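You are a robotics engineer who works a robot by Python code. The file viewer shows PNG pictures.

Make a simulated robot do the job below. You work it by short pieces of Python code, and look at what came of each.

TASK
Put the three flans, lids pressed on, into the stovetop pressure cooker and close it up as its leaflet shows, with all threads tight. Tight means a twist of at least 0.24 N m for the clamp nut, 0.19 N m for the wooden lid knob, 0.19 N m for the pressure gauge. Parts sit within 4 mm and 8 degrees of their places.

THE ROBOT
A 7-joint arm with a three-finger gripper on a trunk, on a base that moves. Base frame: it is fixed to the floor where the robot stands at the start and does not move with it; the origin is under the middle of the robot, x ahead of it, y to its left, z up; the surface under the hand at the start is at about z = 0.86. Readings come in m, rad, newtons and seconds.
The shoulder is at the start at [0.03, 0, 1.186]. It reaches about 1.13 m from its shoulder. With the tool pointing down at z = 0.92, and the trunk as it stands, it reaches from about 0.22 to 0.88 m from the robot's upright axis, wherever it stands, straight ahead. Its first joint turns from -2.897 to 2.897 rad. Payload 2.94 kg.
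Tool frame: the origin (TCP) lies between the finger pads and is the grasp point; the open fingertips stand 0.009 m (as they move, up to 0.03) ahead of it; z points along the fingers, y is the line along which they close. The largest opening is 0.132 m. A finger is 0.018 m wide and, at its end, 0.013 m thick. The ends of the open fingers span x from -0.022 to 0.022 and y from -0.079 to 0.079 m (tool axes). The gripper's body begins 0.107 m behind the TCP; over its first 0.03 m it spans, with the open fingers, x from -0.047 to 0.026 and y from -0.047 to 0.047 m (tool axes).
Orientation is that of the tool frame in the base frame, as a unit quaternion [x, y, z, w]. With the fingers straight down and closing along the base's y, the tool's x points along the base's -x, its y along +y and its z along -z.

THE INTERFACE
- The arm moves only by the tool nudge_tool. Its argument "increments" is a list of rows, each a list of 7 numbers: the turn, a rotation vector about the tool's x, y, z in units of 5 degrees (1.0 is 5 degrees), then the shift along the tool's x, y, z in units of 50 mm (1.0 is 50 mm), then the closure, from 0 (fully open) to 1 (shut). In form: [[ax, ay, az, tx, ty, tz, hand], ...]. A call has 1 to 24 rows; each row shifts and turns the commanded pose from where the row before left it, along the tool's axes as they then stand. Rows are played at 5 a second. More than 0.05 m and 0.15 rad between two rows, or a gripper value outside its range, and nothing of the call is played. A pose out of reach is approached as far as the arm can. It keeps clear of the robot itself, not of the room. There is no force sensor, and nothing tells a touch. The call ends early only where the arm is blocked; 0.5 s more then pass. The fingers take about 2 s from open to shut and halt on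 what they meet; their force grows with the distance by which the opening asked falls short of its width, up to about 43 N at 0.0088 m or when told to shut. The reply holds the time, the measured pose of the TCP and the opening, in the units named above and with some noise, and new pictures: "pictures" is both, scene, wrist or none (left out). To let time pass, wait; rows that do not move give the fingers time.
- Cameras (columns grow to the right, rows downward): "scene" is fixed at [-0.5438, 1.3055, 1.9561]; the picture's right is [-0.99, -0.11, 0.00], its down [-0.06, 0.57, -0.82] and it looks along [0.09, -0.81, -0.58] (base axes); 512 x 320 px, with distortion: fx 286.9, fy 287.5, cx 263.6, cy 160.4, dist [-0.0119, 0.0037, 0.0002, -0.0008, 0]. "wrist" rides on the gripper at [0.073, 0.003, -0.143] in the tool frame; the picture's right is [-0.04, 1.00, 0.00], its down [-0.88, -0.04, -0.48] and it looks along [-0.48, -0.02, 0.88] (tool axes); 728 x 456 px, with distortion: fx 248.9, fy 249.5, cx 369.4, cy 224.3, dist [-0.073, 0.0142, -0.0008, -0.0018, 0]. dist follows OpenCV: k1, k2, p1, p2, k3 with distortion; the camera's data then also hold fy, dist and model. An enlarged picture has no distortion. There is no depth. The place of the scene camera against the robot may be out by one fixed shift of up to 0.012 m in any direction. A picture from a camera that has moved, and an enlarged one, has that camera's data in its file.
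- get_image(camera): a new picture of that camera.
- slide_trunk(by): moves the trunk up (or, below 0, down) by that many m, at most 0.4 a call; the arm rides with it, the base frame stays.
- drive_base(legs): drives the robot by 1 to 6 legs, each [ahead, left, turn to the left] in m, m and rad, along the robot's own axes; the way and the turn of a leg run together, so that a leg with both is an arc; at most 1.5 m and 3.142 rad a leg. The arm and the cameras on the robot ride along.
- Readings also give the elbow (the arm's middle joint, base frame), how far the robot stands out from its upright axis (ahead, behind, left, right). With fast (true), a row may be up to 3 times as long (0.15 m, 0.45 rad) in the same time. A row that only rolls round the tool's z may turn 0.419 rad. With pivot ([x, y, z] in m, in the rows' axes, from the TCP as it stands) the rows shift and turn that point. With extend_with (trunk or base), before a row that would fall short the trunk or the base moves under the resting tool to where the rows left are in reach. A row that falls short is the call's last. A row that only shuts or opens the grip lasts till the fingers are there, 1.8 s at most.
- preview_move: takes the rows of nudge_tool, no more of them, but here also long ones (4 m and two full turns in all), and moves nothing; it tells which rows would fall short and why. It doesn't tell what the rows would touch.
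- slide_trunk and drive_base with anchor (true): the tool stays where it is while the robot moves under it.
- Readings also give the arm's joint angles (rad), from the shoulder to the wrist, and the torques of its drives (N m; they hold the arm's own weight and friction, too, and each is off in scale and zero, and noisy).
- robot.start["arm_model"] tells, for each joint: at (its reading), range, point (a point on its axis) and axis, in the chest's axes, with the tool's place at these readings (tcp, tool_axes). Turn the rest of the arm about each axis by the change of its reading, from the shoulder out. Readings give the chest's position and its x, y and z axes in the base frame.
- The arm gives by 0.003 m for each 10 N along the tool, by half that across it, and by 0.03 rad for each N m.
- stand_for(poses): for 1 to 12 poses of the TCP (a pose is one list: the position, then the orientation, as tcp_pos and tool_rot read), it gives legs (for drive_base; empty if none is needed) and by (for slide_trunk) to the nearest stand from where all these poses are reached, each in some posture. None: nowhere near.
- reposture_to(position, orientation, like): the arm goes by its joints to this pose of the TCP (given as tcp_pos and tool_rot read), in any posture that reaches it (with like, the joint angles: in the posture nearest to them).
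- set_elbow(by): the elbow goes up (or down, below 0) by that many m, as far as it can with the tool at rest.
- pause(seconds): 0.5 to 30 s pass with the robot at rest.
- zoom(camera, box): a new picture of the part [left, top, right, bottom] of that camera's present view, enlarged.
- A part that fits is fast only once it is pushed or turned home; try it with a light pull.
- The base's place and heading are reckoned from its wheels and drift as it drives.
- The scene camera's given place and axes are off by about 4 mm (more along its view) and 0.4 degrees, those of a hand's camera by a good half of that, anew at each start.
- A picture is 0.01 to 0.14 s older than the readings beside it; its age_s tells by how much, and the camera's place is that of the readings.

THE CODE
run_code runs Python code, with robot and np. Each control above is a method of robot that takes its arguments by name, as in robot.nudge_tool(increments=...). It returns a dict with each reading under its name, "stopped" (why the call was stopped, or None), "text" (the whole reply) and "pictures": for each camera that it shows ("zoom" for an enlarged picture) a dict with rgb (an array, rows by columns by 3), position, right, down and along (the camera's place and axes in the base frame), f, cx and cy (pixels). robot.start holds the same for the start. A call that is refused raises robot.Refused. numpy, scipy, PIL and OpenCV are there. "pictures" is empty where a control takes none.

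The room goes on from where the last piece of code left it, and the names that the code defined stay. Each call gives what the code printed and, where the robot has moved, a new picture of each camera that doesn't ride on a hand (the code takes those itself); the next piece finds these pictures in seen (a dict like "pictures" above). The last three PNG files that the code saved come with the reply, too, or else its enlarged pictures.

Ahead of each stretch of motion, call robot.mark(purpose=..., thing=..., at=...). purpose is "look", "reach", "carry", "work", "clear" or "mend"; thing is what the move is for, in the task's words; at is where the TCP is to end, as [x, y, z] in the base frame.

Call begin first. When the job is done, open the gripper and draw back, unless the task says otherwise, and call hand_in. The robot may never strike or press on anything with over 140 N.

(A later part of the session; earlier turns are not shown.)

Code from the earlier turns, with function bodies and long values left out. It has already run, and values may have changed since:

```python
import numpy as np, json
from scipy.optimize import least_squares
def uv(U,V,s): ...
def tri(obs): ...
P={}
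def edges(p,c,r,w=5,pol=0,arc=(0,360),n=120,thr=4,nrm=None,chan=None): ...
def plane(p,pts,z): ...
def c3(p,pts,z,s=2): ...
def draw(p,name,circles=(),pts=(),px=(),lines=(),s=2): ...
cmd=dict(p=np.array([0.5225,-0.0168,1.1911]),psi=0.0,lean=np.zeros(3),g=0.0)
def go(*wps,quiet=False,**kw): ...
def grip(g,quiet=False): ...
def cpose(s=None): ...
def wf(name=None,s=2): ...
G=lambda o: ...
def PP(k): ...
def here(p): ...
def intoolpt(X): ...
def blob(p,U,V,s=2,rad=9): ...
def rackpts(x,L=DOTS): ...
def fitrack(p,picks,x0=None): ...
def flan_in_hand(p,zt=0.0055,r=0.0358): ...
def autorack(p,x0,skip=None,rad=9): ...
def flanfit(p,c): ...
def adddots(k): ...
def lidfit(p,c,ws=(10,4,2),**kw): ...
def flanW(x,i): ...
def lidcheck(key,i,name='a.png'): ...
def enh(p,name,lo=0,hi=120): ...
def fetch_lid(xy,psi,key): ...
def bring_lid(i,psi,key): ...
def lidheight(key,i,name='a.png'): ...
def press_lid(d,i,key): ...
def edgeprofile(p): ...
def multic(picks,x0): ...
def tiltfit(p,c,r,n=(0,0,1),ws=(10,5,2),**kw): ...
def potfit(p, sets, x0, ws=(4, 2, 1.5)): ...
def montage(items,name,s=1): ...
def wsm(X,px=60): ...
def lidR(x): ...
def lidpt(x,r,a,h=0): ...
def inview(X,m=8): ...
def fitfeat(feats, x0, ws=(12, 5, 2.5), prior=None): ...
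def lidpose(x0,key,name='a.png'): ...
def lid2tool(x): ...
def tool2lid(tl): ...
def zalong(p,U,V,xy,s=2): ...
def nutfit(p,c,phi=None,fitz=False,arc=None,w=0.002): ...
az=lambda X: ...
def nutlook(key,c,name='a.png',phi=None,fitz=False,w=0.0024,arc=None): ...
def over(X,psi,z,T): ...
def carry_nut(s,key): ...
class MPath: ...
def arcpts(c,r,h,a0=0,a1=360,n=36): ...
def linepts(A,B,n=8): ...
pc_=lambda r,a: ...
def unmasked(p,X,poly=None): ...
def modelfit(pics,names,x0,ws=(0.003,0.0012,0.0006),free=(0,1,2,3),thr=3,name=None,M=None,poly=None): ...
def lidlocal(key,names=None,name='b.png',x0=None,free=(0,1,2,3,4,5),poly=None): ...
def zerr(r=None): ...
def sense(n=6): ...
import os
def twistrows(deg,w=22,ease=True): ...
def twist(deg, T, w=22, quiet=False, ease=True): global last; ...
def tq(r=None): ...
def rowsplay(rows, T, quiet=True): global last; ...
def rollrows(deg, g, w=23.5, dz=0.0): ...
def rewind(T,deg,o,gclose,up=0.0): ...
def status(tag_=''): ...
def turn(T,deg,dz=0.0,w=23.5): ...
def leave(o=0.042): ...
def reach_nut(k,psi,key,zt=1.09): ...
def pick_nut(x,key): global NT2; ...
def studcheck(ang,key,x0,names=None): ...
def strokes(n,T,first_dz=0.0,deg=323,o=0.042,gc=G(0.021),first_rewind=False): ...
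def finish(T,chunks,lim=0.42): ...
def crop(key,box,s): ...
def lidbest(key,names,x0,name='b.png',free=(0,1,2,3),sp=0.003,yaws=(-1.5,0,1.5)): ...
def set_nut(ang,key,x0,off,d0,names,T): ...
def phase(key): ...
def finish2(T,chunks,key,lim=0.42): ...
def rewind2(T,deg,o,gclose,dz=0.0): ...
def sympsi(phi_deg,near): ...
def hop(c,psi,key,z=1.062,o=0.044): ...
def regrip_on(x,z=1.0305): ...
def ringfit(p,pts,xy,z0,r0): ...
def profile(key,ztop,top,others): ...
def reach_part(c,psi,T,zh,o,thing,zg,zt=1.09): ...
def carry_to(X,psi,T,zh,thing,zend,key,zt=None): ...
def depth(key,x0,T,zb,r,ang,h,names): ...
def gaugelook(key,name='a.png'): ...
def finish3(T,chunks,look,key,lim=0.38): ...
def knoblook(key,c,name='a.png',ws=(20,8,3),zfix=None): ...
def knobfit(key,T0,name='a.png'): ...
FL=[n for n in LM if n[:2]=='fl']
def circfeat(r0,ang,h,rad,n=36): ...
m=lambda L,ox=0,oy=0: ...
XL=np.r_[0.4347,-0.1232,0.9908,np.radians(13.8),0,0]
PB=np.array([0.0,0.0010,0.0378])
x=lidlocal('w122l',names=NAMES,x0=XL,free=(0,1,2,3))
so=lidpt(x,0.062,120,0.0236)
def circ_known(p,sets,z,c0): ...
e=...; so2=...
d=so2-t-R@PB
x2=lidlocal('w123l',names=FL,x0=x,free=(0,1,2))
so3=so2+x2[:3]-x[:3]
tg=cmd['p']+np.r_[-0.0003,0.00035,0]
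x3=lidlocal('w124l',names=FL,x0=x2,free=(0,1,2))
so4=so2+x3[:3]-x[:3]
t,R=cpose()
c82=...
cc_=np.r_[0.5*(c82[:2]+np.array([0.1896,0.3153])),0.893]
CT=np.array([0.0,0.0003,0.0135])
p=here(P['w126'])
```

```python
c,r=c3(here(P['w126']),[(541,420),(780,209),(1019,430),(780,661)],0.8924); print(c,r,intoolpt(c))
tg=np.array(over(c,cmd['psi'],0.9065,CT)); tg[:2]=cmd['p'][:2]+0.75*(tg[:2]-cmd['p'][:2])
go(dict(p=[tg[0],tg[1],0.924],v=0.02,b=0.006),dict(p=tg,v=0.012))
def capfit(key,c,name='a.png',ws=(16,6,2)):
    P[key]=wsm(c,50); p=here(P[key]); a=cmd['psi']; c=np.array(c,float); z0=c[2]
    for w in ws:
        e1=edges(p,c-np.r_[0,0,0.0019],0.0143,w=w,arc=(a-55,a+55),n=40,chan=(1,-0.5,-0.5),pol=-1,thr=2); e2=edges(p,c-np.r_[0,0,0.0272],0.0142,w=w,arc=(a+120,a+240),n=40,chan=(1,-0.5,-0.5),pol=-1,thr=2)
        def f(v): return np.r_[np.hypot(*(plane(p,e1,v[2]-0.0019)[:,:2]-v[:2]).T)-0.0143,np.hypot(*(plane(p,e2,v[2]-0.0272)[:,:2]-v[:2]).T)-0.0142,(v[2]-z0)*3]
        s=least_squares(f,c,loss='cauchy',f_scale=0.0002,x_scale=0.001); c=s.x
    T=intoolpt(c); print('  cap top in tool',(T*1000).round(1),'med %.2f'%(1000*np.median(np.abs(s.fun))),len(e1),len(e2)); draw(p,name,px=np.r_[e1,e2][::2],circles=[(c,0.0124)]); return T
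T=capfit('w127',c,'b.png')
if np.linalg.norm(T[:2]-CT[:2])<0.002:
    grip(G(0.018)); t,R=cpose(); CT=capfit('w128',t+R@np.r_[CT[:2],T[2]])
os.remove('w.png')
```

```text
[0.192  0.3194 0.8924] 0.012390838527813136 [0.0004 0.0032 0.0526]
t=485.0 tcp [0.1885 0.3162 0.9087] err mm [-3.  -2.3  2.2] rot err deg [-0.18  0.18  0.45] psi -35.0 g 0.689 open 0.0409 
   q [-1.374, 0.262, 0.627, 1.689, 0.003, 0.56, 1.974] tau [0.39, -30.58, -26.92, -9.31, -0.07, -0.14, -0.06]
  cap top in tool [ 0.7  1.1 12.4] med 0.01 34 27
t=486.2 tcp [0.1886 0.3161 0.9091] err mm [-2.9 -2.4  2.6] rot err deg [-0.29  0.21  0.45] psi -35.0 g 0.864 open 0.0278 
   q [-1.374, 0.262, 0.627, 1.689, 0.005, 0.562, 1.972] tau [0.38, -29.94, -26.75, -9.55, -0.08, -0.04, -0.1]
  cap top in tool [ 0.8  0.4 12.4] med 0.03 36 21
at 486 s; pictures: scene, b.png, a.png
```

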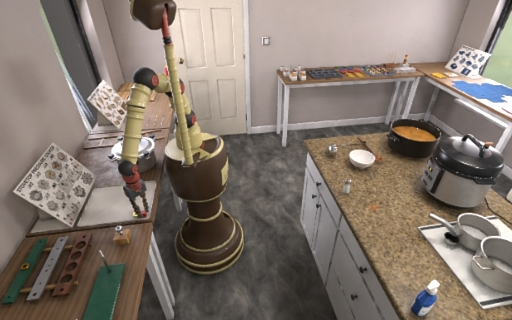

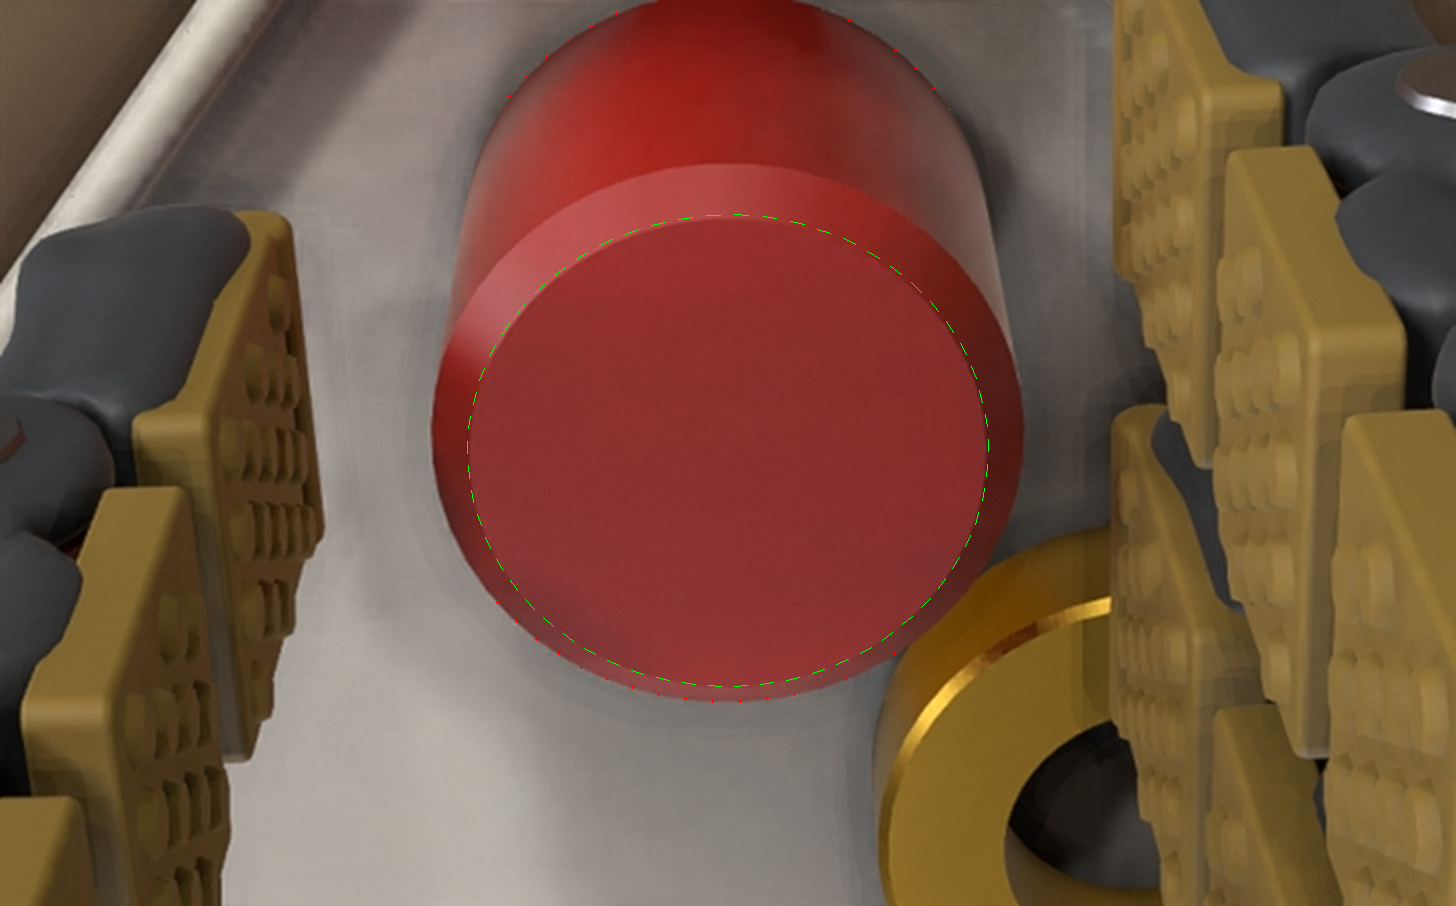

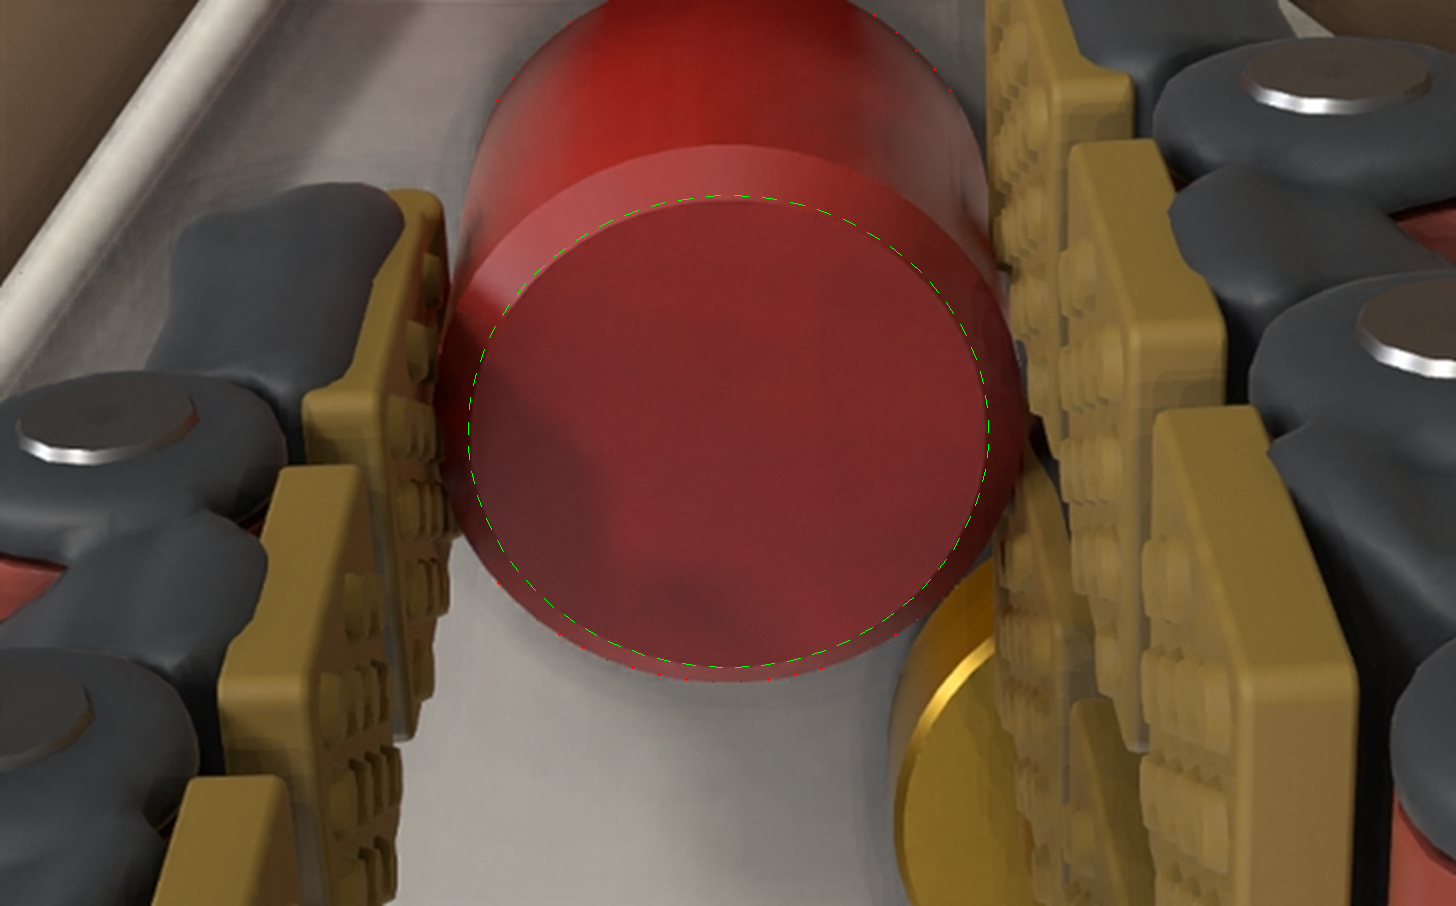

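```python
c,r=c3(here(P['w128']),[(470,432),(728,200),(987,428),(728,667)],cmd['p'][2]-0.0141); CT=intoolpt(c); print(CT,r)
CB=np.r_[CT[:2],CT[2]+0.027]
so=np.array([0.3924,-0.0783,1.0145])
carry_to(so,-35,CB,1.12,'red cap',1.047,'w129')
NAMES=FL+['dial','sock']
x=lidlocal('w129l',names=NAMES,x0=XL,free=(0,1,2,3))
P['w129s']=wsm(so,32); s0=lidpt(x,0.062,120,0.0236); t,R=cpose(); print('d mm',(s0-t-R@CB)*1000)
draw(here(P['w129s']),'a.png',circles=[(s0,0.0068),(s0,0.0095),(s0-np.r_[0,0,0.001],0.0105),(s0-np.r_[0,0,0.008],0.0105)]); os.remove('w.png')
```

```text
[-0.0001  0.0004  0.0141] 0.012431927275297282
t=490.5 tcp [ 0.3894 -0.0804  1.1225] err mm [-2.8 -1.9  2.5] rot err deg [-0.18  0.18  0.45] psi -35.0 g 0.864 open 0.0278 
   q [-0.351, -0.407, 0.469, 2.155, 0.0, 0.925, 0.955] tau [0.72, -11.3, -20.03, -12.71, -0.02, 0.02, -0.04]
lid [ 0.4365 -0.1227  0.9913] yaw 13.65 tilt [0. 0.] n=95 med=0.04mm
d mm [  1.2708   0.4366 -64.0294]
at 491 s; pictures: scene, b.png, a.png
```

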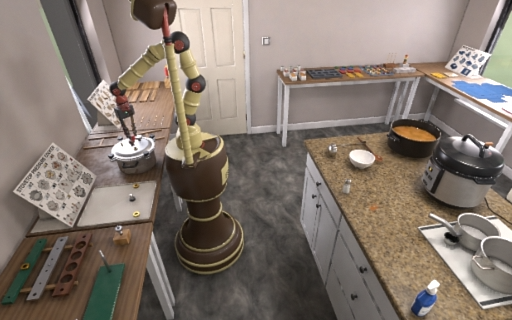

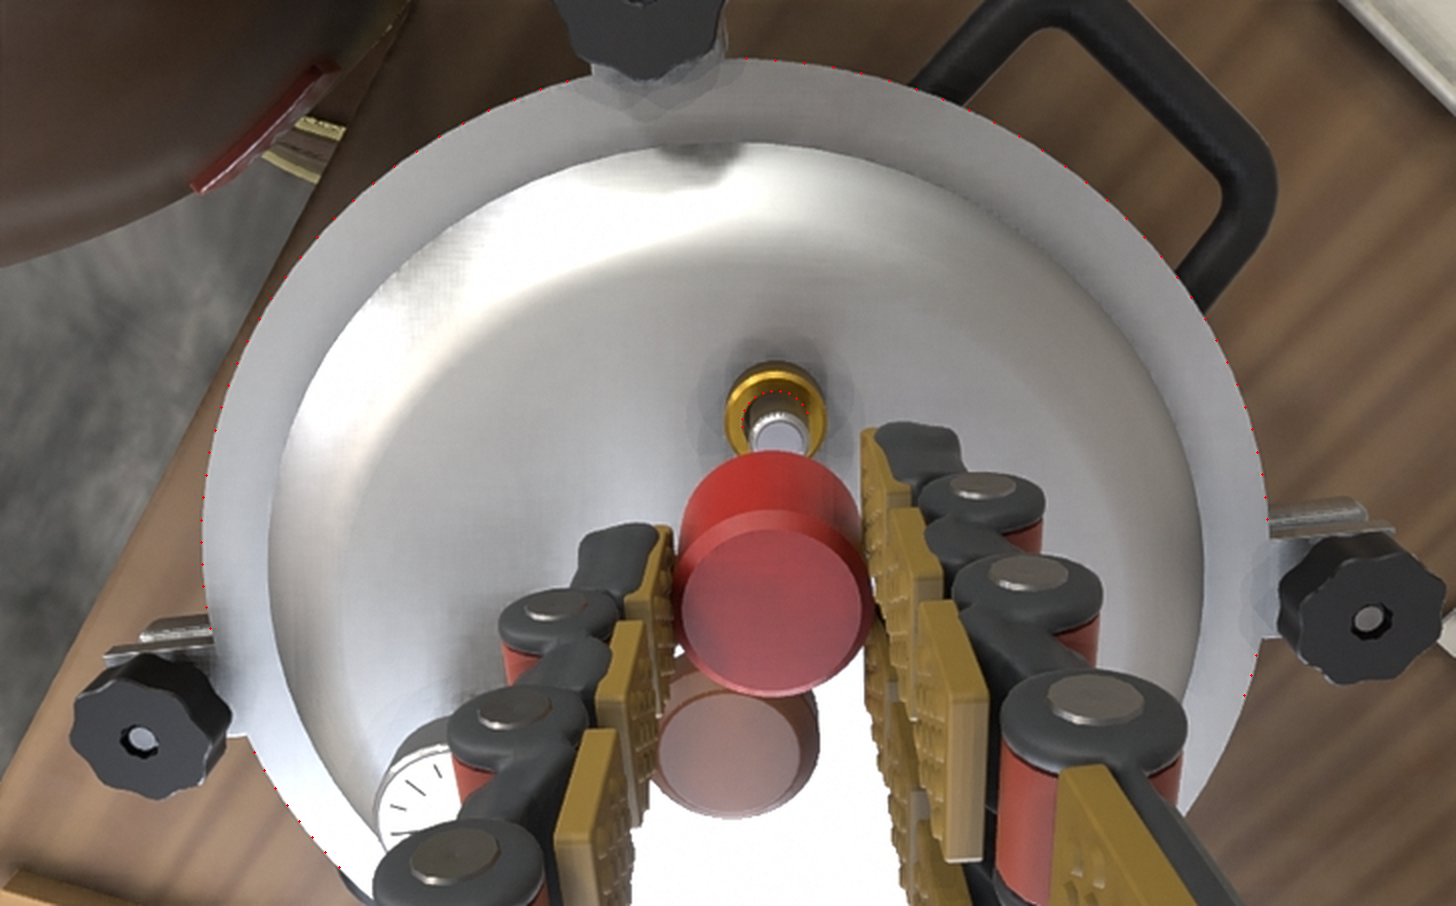

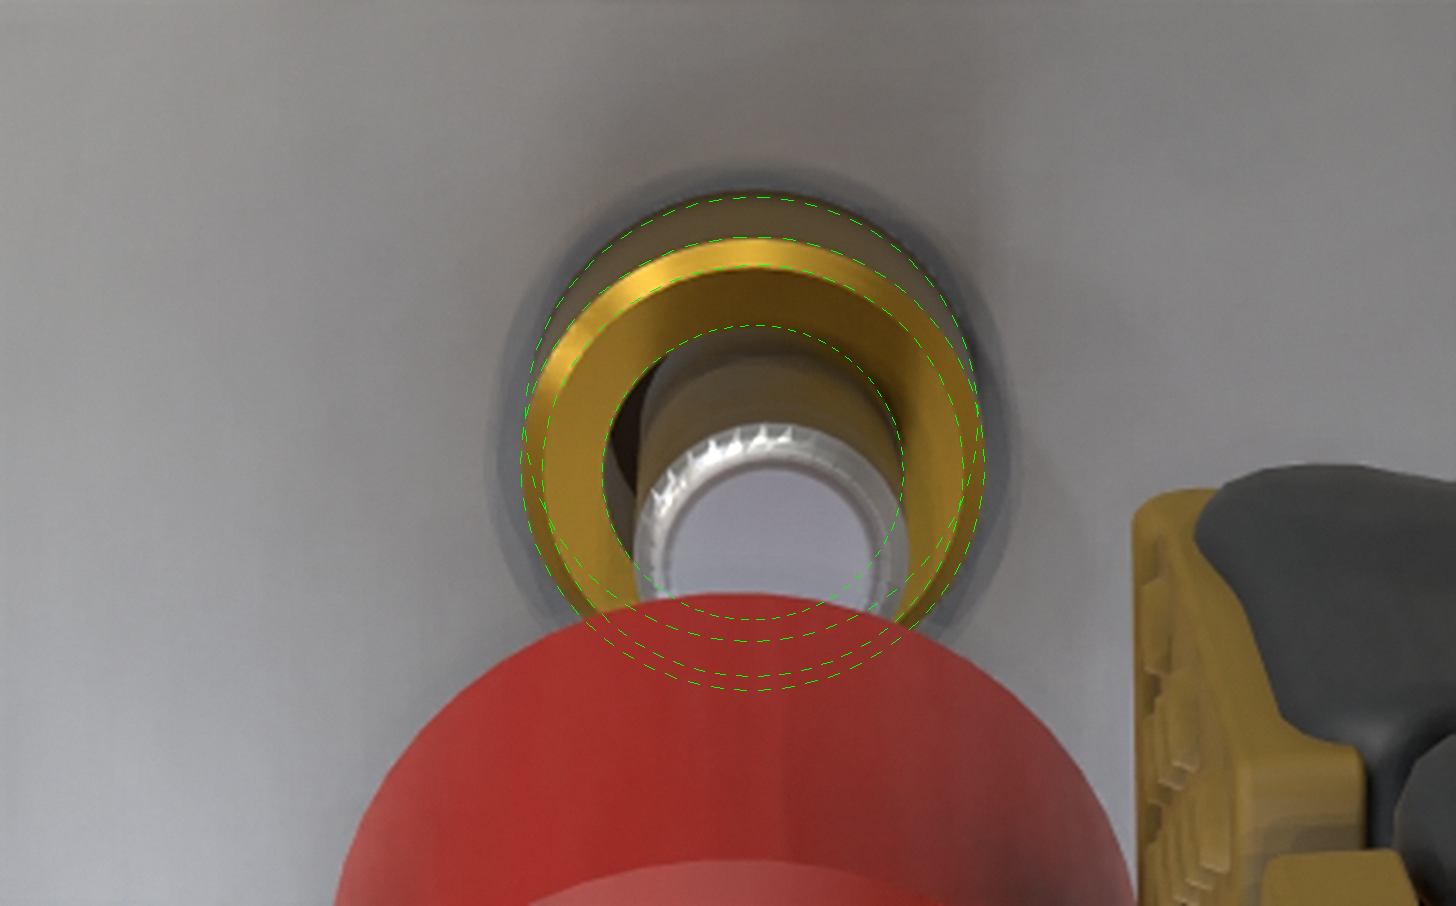

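```python
XS=x.copy(); d=s0-t-R@CB; tg=cmd['p']+np.r_[d[:2]*0.6,0]
go(dict(p=[tg[0],tg[1],1.0705],v=0.022))
def depth2(key,x0,B,r,ang,h,names=None,xref=None):
    x=lidlocal(key,names=names or FL,x0=x0,free=(0,1,2)); s=lidpt(x,r,ang,h); t,R=cpose(); d=s-t-R@B; print('target top - part bottom mm',(d*1000).round(1),'push mm %.1f'%(((xref if xref is not None else x0)[2]-x[2])*1000)); return x,d
x,d=depth2('w130l',XS,CB,0.062,120,0.0236); XS=x.copy()
tg=cmd['p']+np.r_[d[:2]*0.55,0]
go(dict(p=[tg[0],tg[1],1.067],v=0.004,b=0.001),dict(z=1.0535,v=0.005))
x,d=depth2('w131l',XS,CB,0.062,120,0.0236); t,R=cpose(); P['w131']=wsm(t+R@(CT+np.r_[0,0,0.012]),55); draw(here(P['w131']),'a.png',circles=[(t+R@CT,0.0124),(t+R@CB,0.0142)]); os.remove('b.png')
```

```text
t=491.8 tcp [ 0.3902 -0.0799  1.0728] err mm [-2.8 -1.7  2.3] rot err deg [-0.18  0.18  0.45] psi -35.0 g 0.864 open 0.0278 
   q [-0.351, -0.365, 0.539, 2.178, -0.002, 0.791, 0.955] tau [0.14, -12.27, -20.34, -12.02, -0.04, -0.01, -0.08]
lid [ 0.4362 -0.1225  0.991 ] yaw 13.65 tilt [0. 0.] n=76 med=0.06mm
target top - part bottom mm [  0.2   0.4 -14.8] push mm 0.2
t=493.1 tcp [ 0.3903 -0.0801  1.0546] err mm [-2.8 -2.1  1.1] rot err deg [-0.22  0.43  0.34] psi -35.0 g 0.864 open 0.0278 
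   q [-0.351, -0.344, 0.565, 2.18, 0.0, 0.745, 0.955] tau [0.09, -13.36, -20.91, -11.67, -0.25, -0.22, -0.03]
lid [ 0.436  -0.1228  0.9916] yaw 13.65 tilt [0. 0.] n=78 med=0.08mm
target top - part bottom mm [-0.  -0.1  2.8] push mm -0.6
at 493 s; pictures: scene, a.png
```

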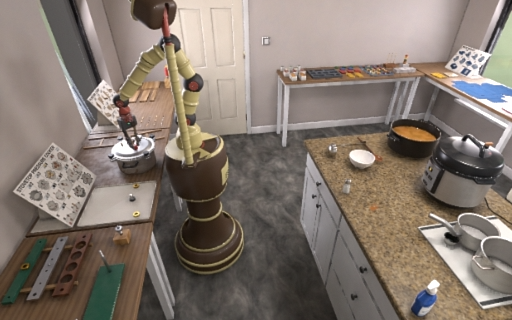

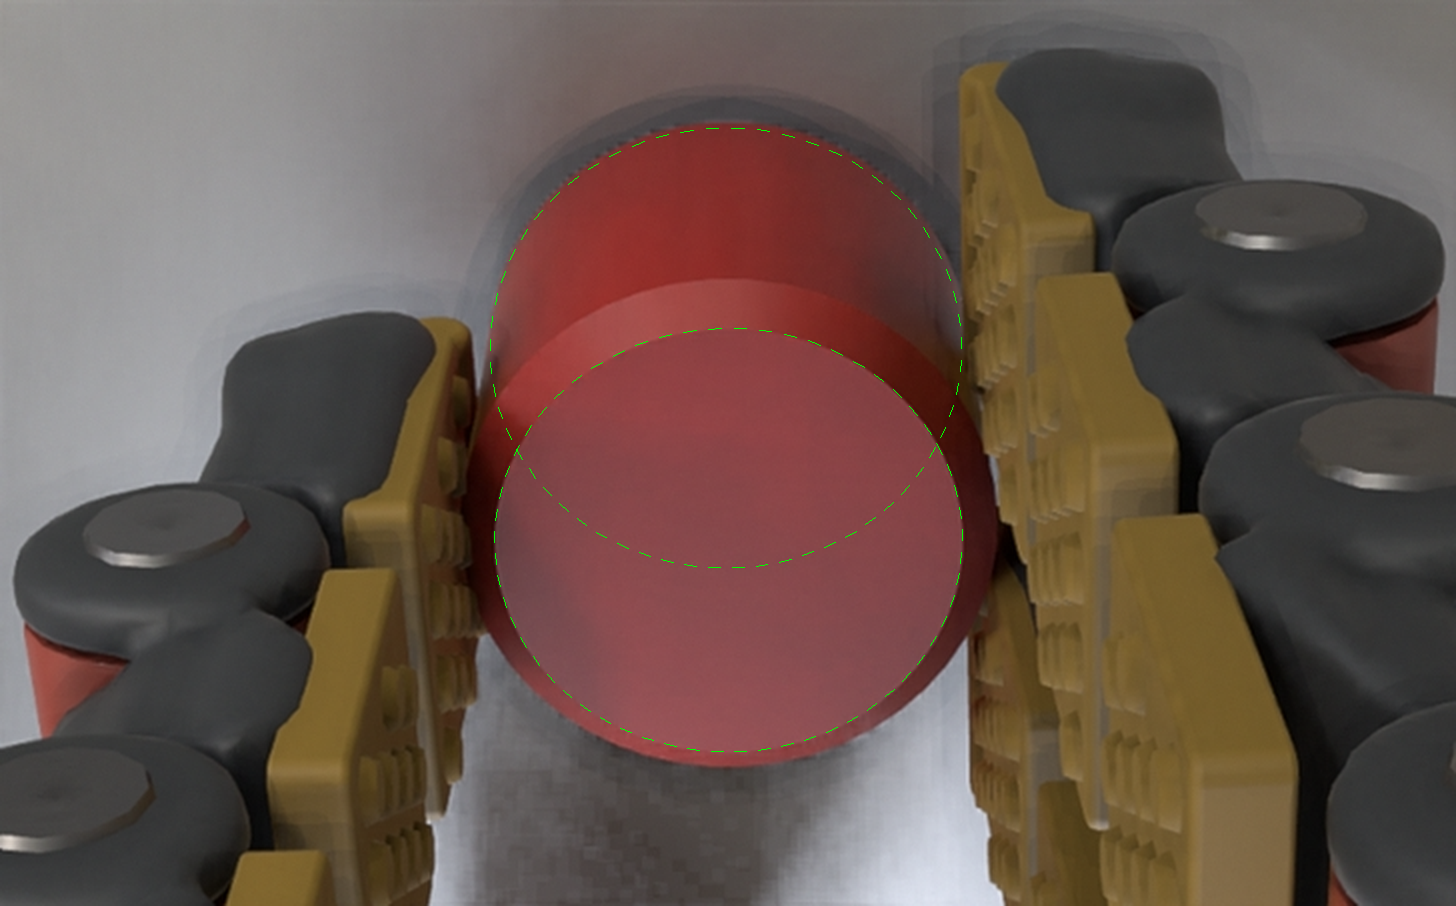

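```python
robot.mark(purpose='work',thing='red cap',at=[float(cmd['p'][0]),float(cmd['p'][1]),1.047])
go(dict(z=1.0415,v=0.004))
x,d=depth2('w132l',x,CB,0.062,120,0.0236,xref=XS); t,R=cpose(); P['w132']=wsm(t+R@(CT+np.r_[0,0,0.012]),55); draw(here(P['w132']),'a.png',circles=[(t+R@CT,0.0124),(t+R@CB,0.0142)])
```

```text
t=494.2 tcp [ 0.3897 -0.08    1.0502] err mm [-3.4 -2.   8.7] rot err deg [-0.22  0.07  0.45] psi -35.0 g 0.864 open 0.0278 
   q [-0.353, -0.337, 0.574, 2.178, -0.002, 0.726, 0.958] tau [-0.29, -6.64, -12.62, -8.83, 0.0, -1.01, -0.09]
lid [ 0.4359 -0.1228  0.9844] yaw 13.65 tilt [0. 0.] n=77 med=0.04mm
target top - part bottom mm [-0.1 -0.1  7.6] push mm 6.7
at 494 s; pictures: scene, b.png, a.png
```

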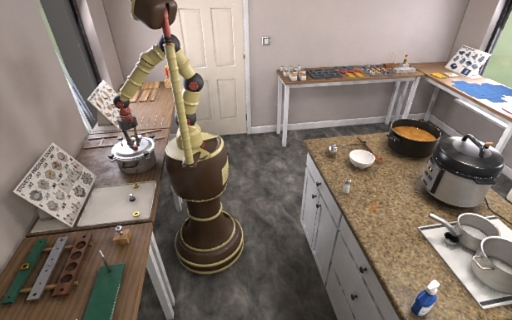

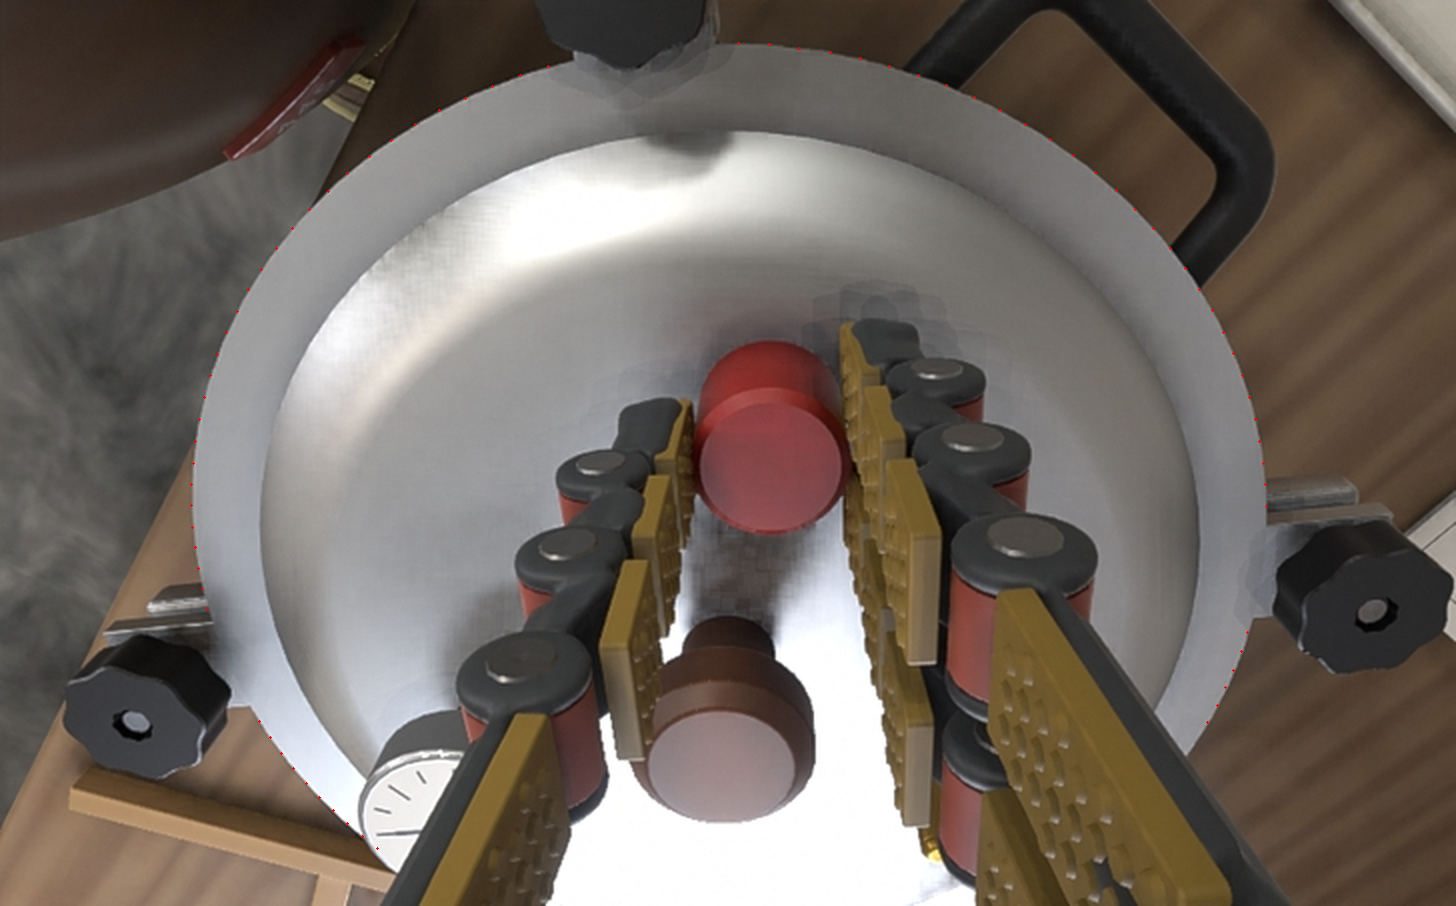

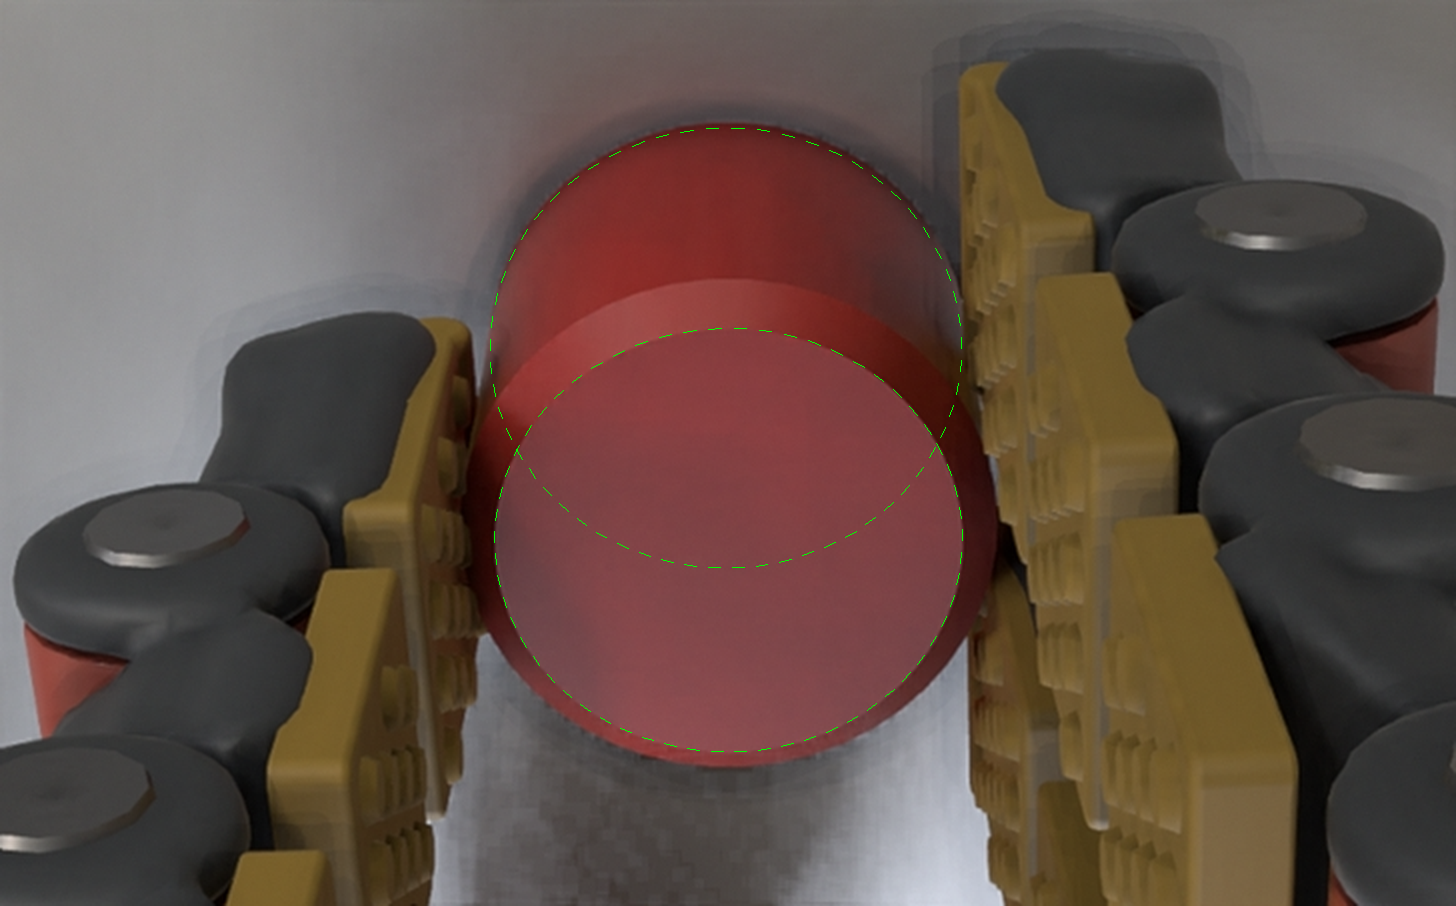

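```python
go(dict(z=1.0500,v=0.004))
x,d=depth2('w133l',XS,CB,0.062,120,0.0236,xref=XS); t,R=cpose(); P['w133']=wsm(t+R@(CT+np.r_[0,0,0.012]),55); draw(here(P['w133']),'a.png',circles=[(t+R@CT,0.0124),(t+R@CB,0.0142)]); os.remove('b.png')
```

```text
t=495.1 tcp [ 0.3892 -0.0799  1.0503] err mm [-3.9 -1.9  0.3] rot err deg [0.03 0.11 0.2 ] psi -35.0 g 0.864 open 0.0278 
   q [-0.351, -0.342, 0.572, 2.183, 0.002, 0.728, 0.955] tau [1.43, -14.56, -24.02, -14.37, -0.24, -0.57, -0.11]
lid [ 0.4366 -0.123   0.9929] yaw 13.65 tilt [0. 0.] n=77 med=0.06mm
target top - part bottom mm [ 0.5 -0.3  7.6] push mm -1.9
at 495 s; pictures: scene, a.png
```

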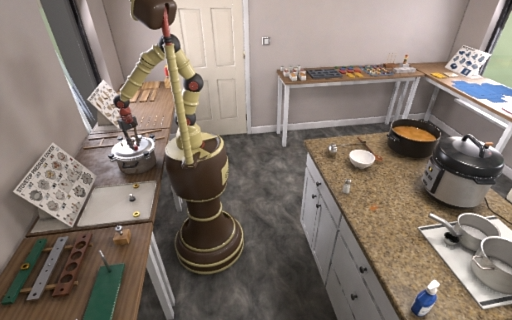

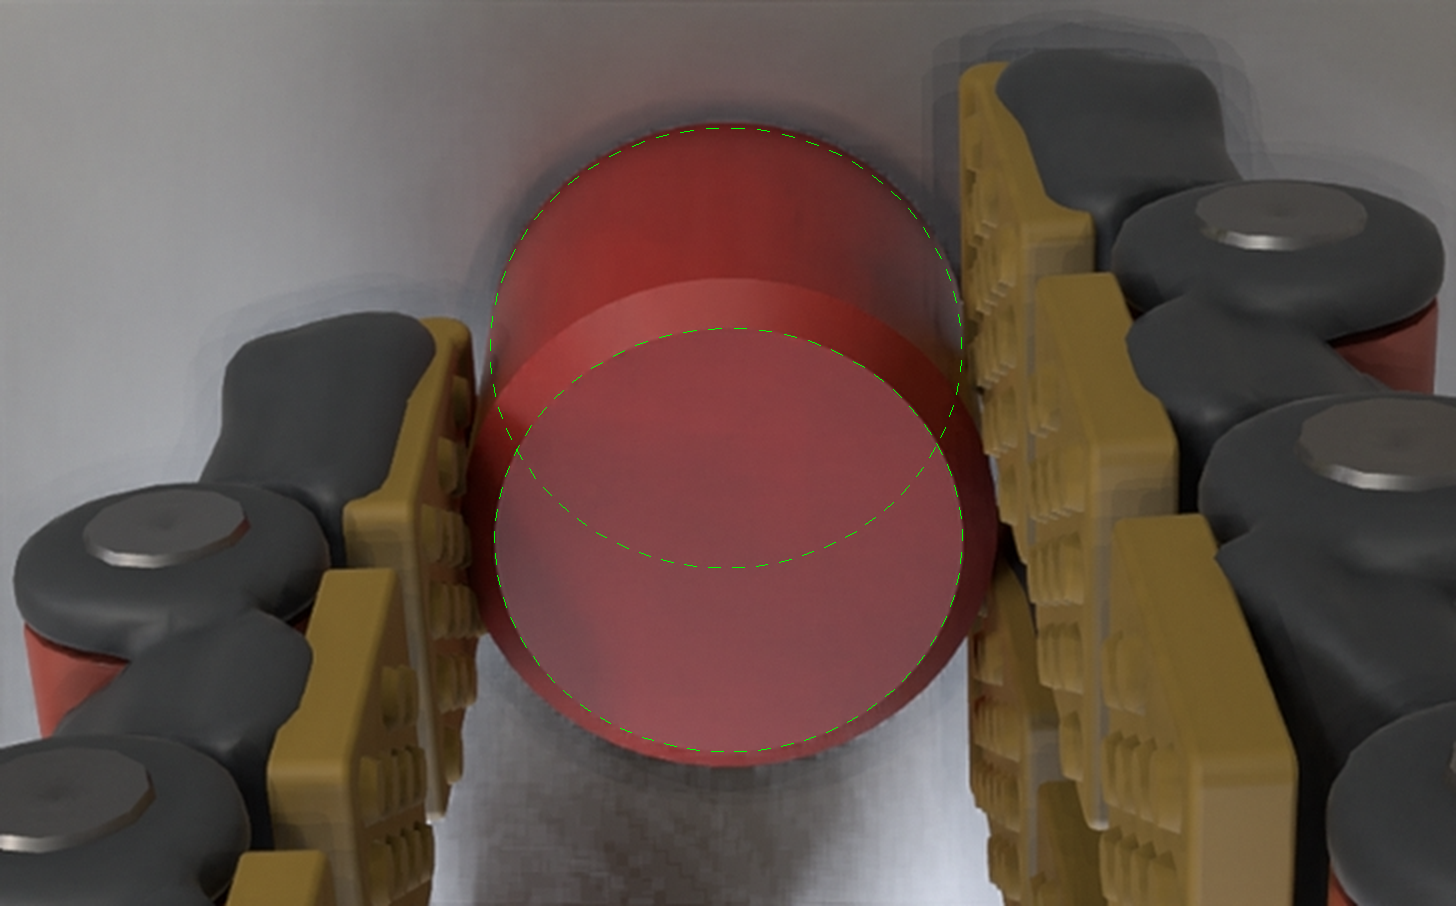

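```python
draw(P['w119_reg'],'a.png'); draw(P['w74_reg'],'b.png'); draw(P['w106_r1'],'c.png')
```

```text
at 495 s; pictures: a.png, b.png, c.png
```

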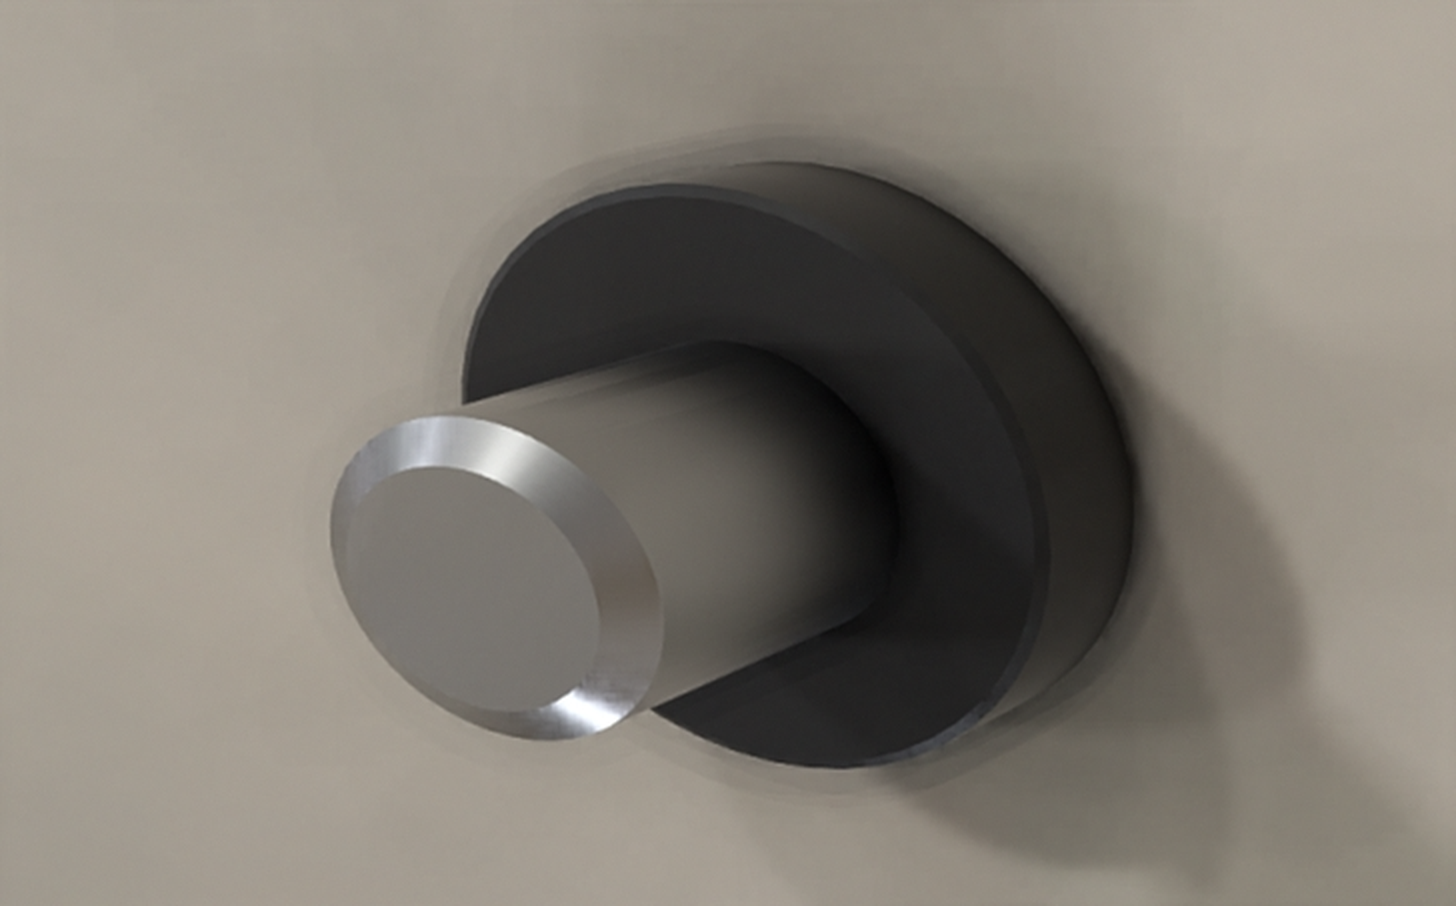

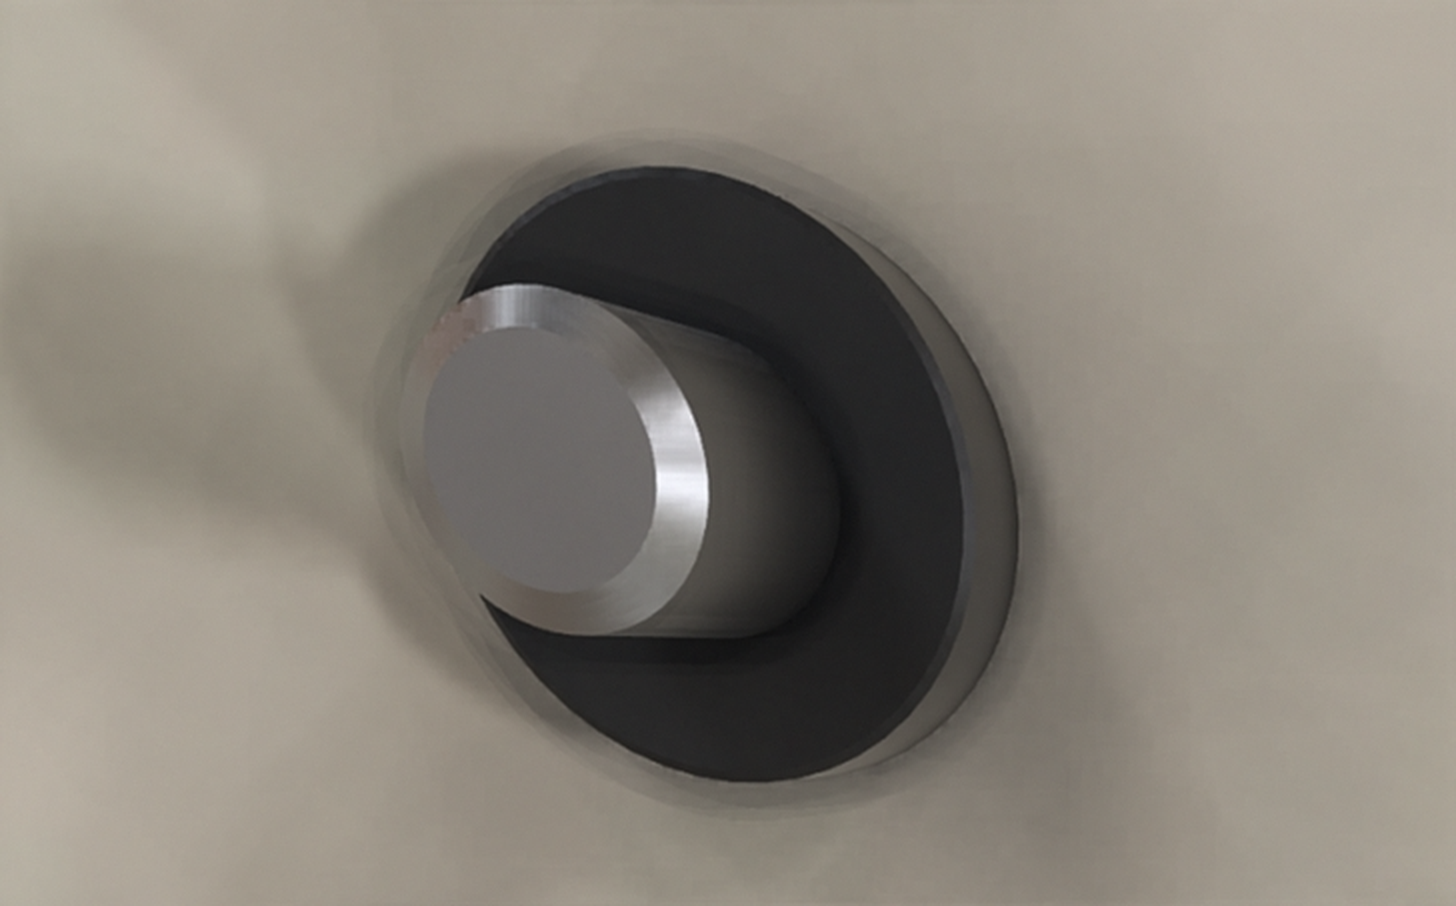

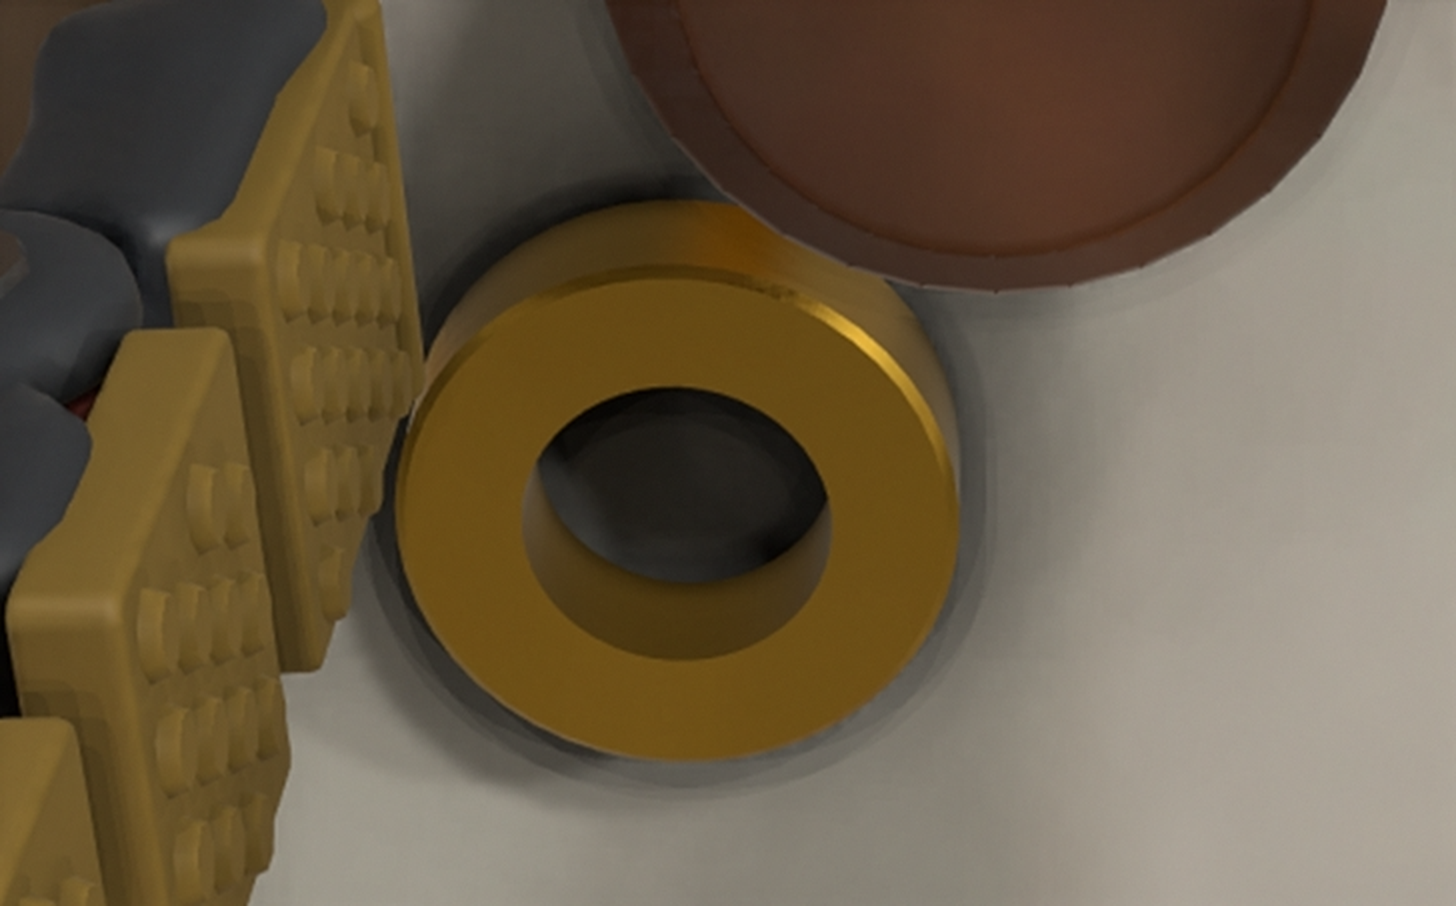

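```python
ca=profile('w119_reg',0.902,[(349,555),(435,466),(599,622),(510,711),(540,510)],[('cyltop',[(331,520),(445,415),(663,620),(548,741),(590,475)],0.9,0.007),('basetop',[(463,390),(665,184),(930,310),(1050,560),(840,768)],0.875,0.015),('basebot',[(790,162),(1000,255),(1134,500),(1100,635)],0.8655,0.015)])
cb=profile('w74_reg',0.902,[(424,435),(520,327),(657,485),(565,593),(630,390)],[('cyltop',[(525,283),(709,495),(590,635),(670,365)],0.9,0.007),('basetop',[(470,295),(660,166),(900,300),(971,520),(750,781),(560,705)],0.875,0.015),('basebot',[(935,320),(1018,530),(960,705)],0.8655,0.015)])
print(tri([(here(P['w119_reg']),*uv(474,588,2)),(here(P['w74_reg']),*uv(541,460,2))]))
profile('w106_r1',0.8735,[(523,515),(675,386),(832,528),(680,661)],[('outer',[(396,505),(665,265),(960,520),(680,763)],0.873,0.015),('bot',[(480,283),(660,200),(920,325)],0.8655,0.015),('inbot',[(560,520),(690,584),(810,528)],0.8655,0.008)])
profile('w82_cap',0.8745,[(262,405),(415,253),(535,370),(382,521)],[('outer',[(149,410),(425,134),(645,350),(370,622)],0.874,0.015),('inbot',[(300,468),(370,483),(470,415),(495,330)],0.8655,0.008)])
```

```text
w119_reg top [0.309  0.2084 0.902 ] r 0.0059
   cyltop z 0.9000 (2.0 below top) r 0.0080 err 0.09
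   basetop z 0.8758 (26.2 below top) r 0.0158 err 0.31
   basebot z 0.8650 (37.0 below top) r 0.0159 err 0.17
w74_reg top [0.308  0.2088 0.902 ] r 0.0060
   cyltop z 0.8999 (2.1 below top) r 0.0080 err 0.12
   basetop z 0.8758 (26.2 below top) r 0.0158 err 0.36
   basebot z 0.8608 (41.2 below top) r 0.0149 err 0.34
(array([0.3086, 0.2085, 0.9016]), [0.0004062533452955315, 0.00040625334529559493])
w106_r1 top [0.3416 0.0993 0.8735] r 0.0088
   outer z 0.8730 (0.5 below top) r 0.0160 err 0.03
   bot z 0.8633 (10.2 below top) r 0.0156 err 0.04
   inbot z 0.8647 (8.8 below top) r 0.0087 err 0.08
w82_cap top [0.2325 0.3183 0.8745] r 0.0087
   outer z 0.8738 (0.7 below top) r 0.0159 err 0.02
   inbot z 0.8666 (7.9 below top) r 0.0084 err 0.24
at 495 s; pictures: none, as the robot has not moved
```

```python
robot.mark(purpose='clear',thing='red cap',at=[float(cmd['p'][0]),float(cmd['p'][1]),1.095]); grip(G(0.039),quiet=True)
P['w134']=wsm(t+R@(CT+np.r_[0,0,0.012]),55); draw(P['w134'],'b.png')
cr=np.array([0.3090,0.2085,0.9016]); RT=np.array([0.0,0.0008,0.009])
reach_part(cr,-10,RT,0.948,0.028,'pressure regulator',0.9106,zt=1.095)
P['w135']=wsm(cr-np.r_[0,0,0.015],45); P['w135f']=wf('w.png'); p=here(P['w135']); draw(p,'a.png',circles=[(cr,0.006),(cr-np.r_[0,0,0.002],0.008),(cr-np.r_[0,0,0.0262],0.0158)])
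```

```text
t=499.1 tcp [0.3046 0.2056 0.9512] err mm [-4.3 -2.1  3.2] rot err deg [-0.1   0.12  0.24] psi -10.0 g 0.788 open 0.0282 
   q [-1.066, 0.065, 0.649, 1.861, 0.005, 0.567, 1.23] tau [0.29, -24.55, -24.94, -9.82, 0.01, -0.1, -0.09]
at 499 s; pictures: scene, b.png, w.png, a.png
```

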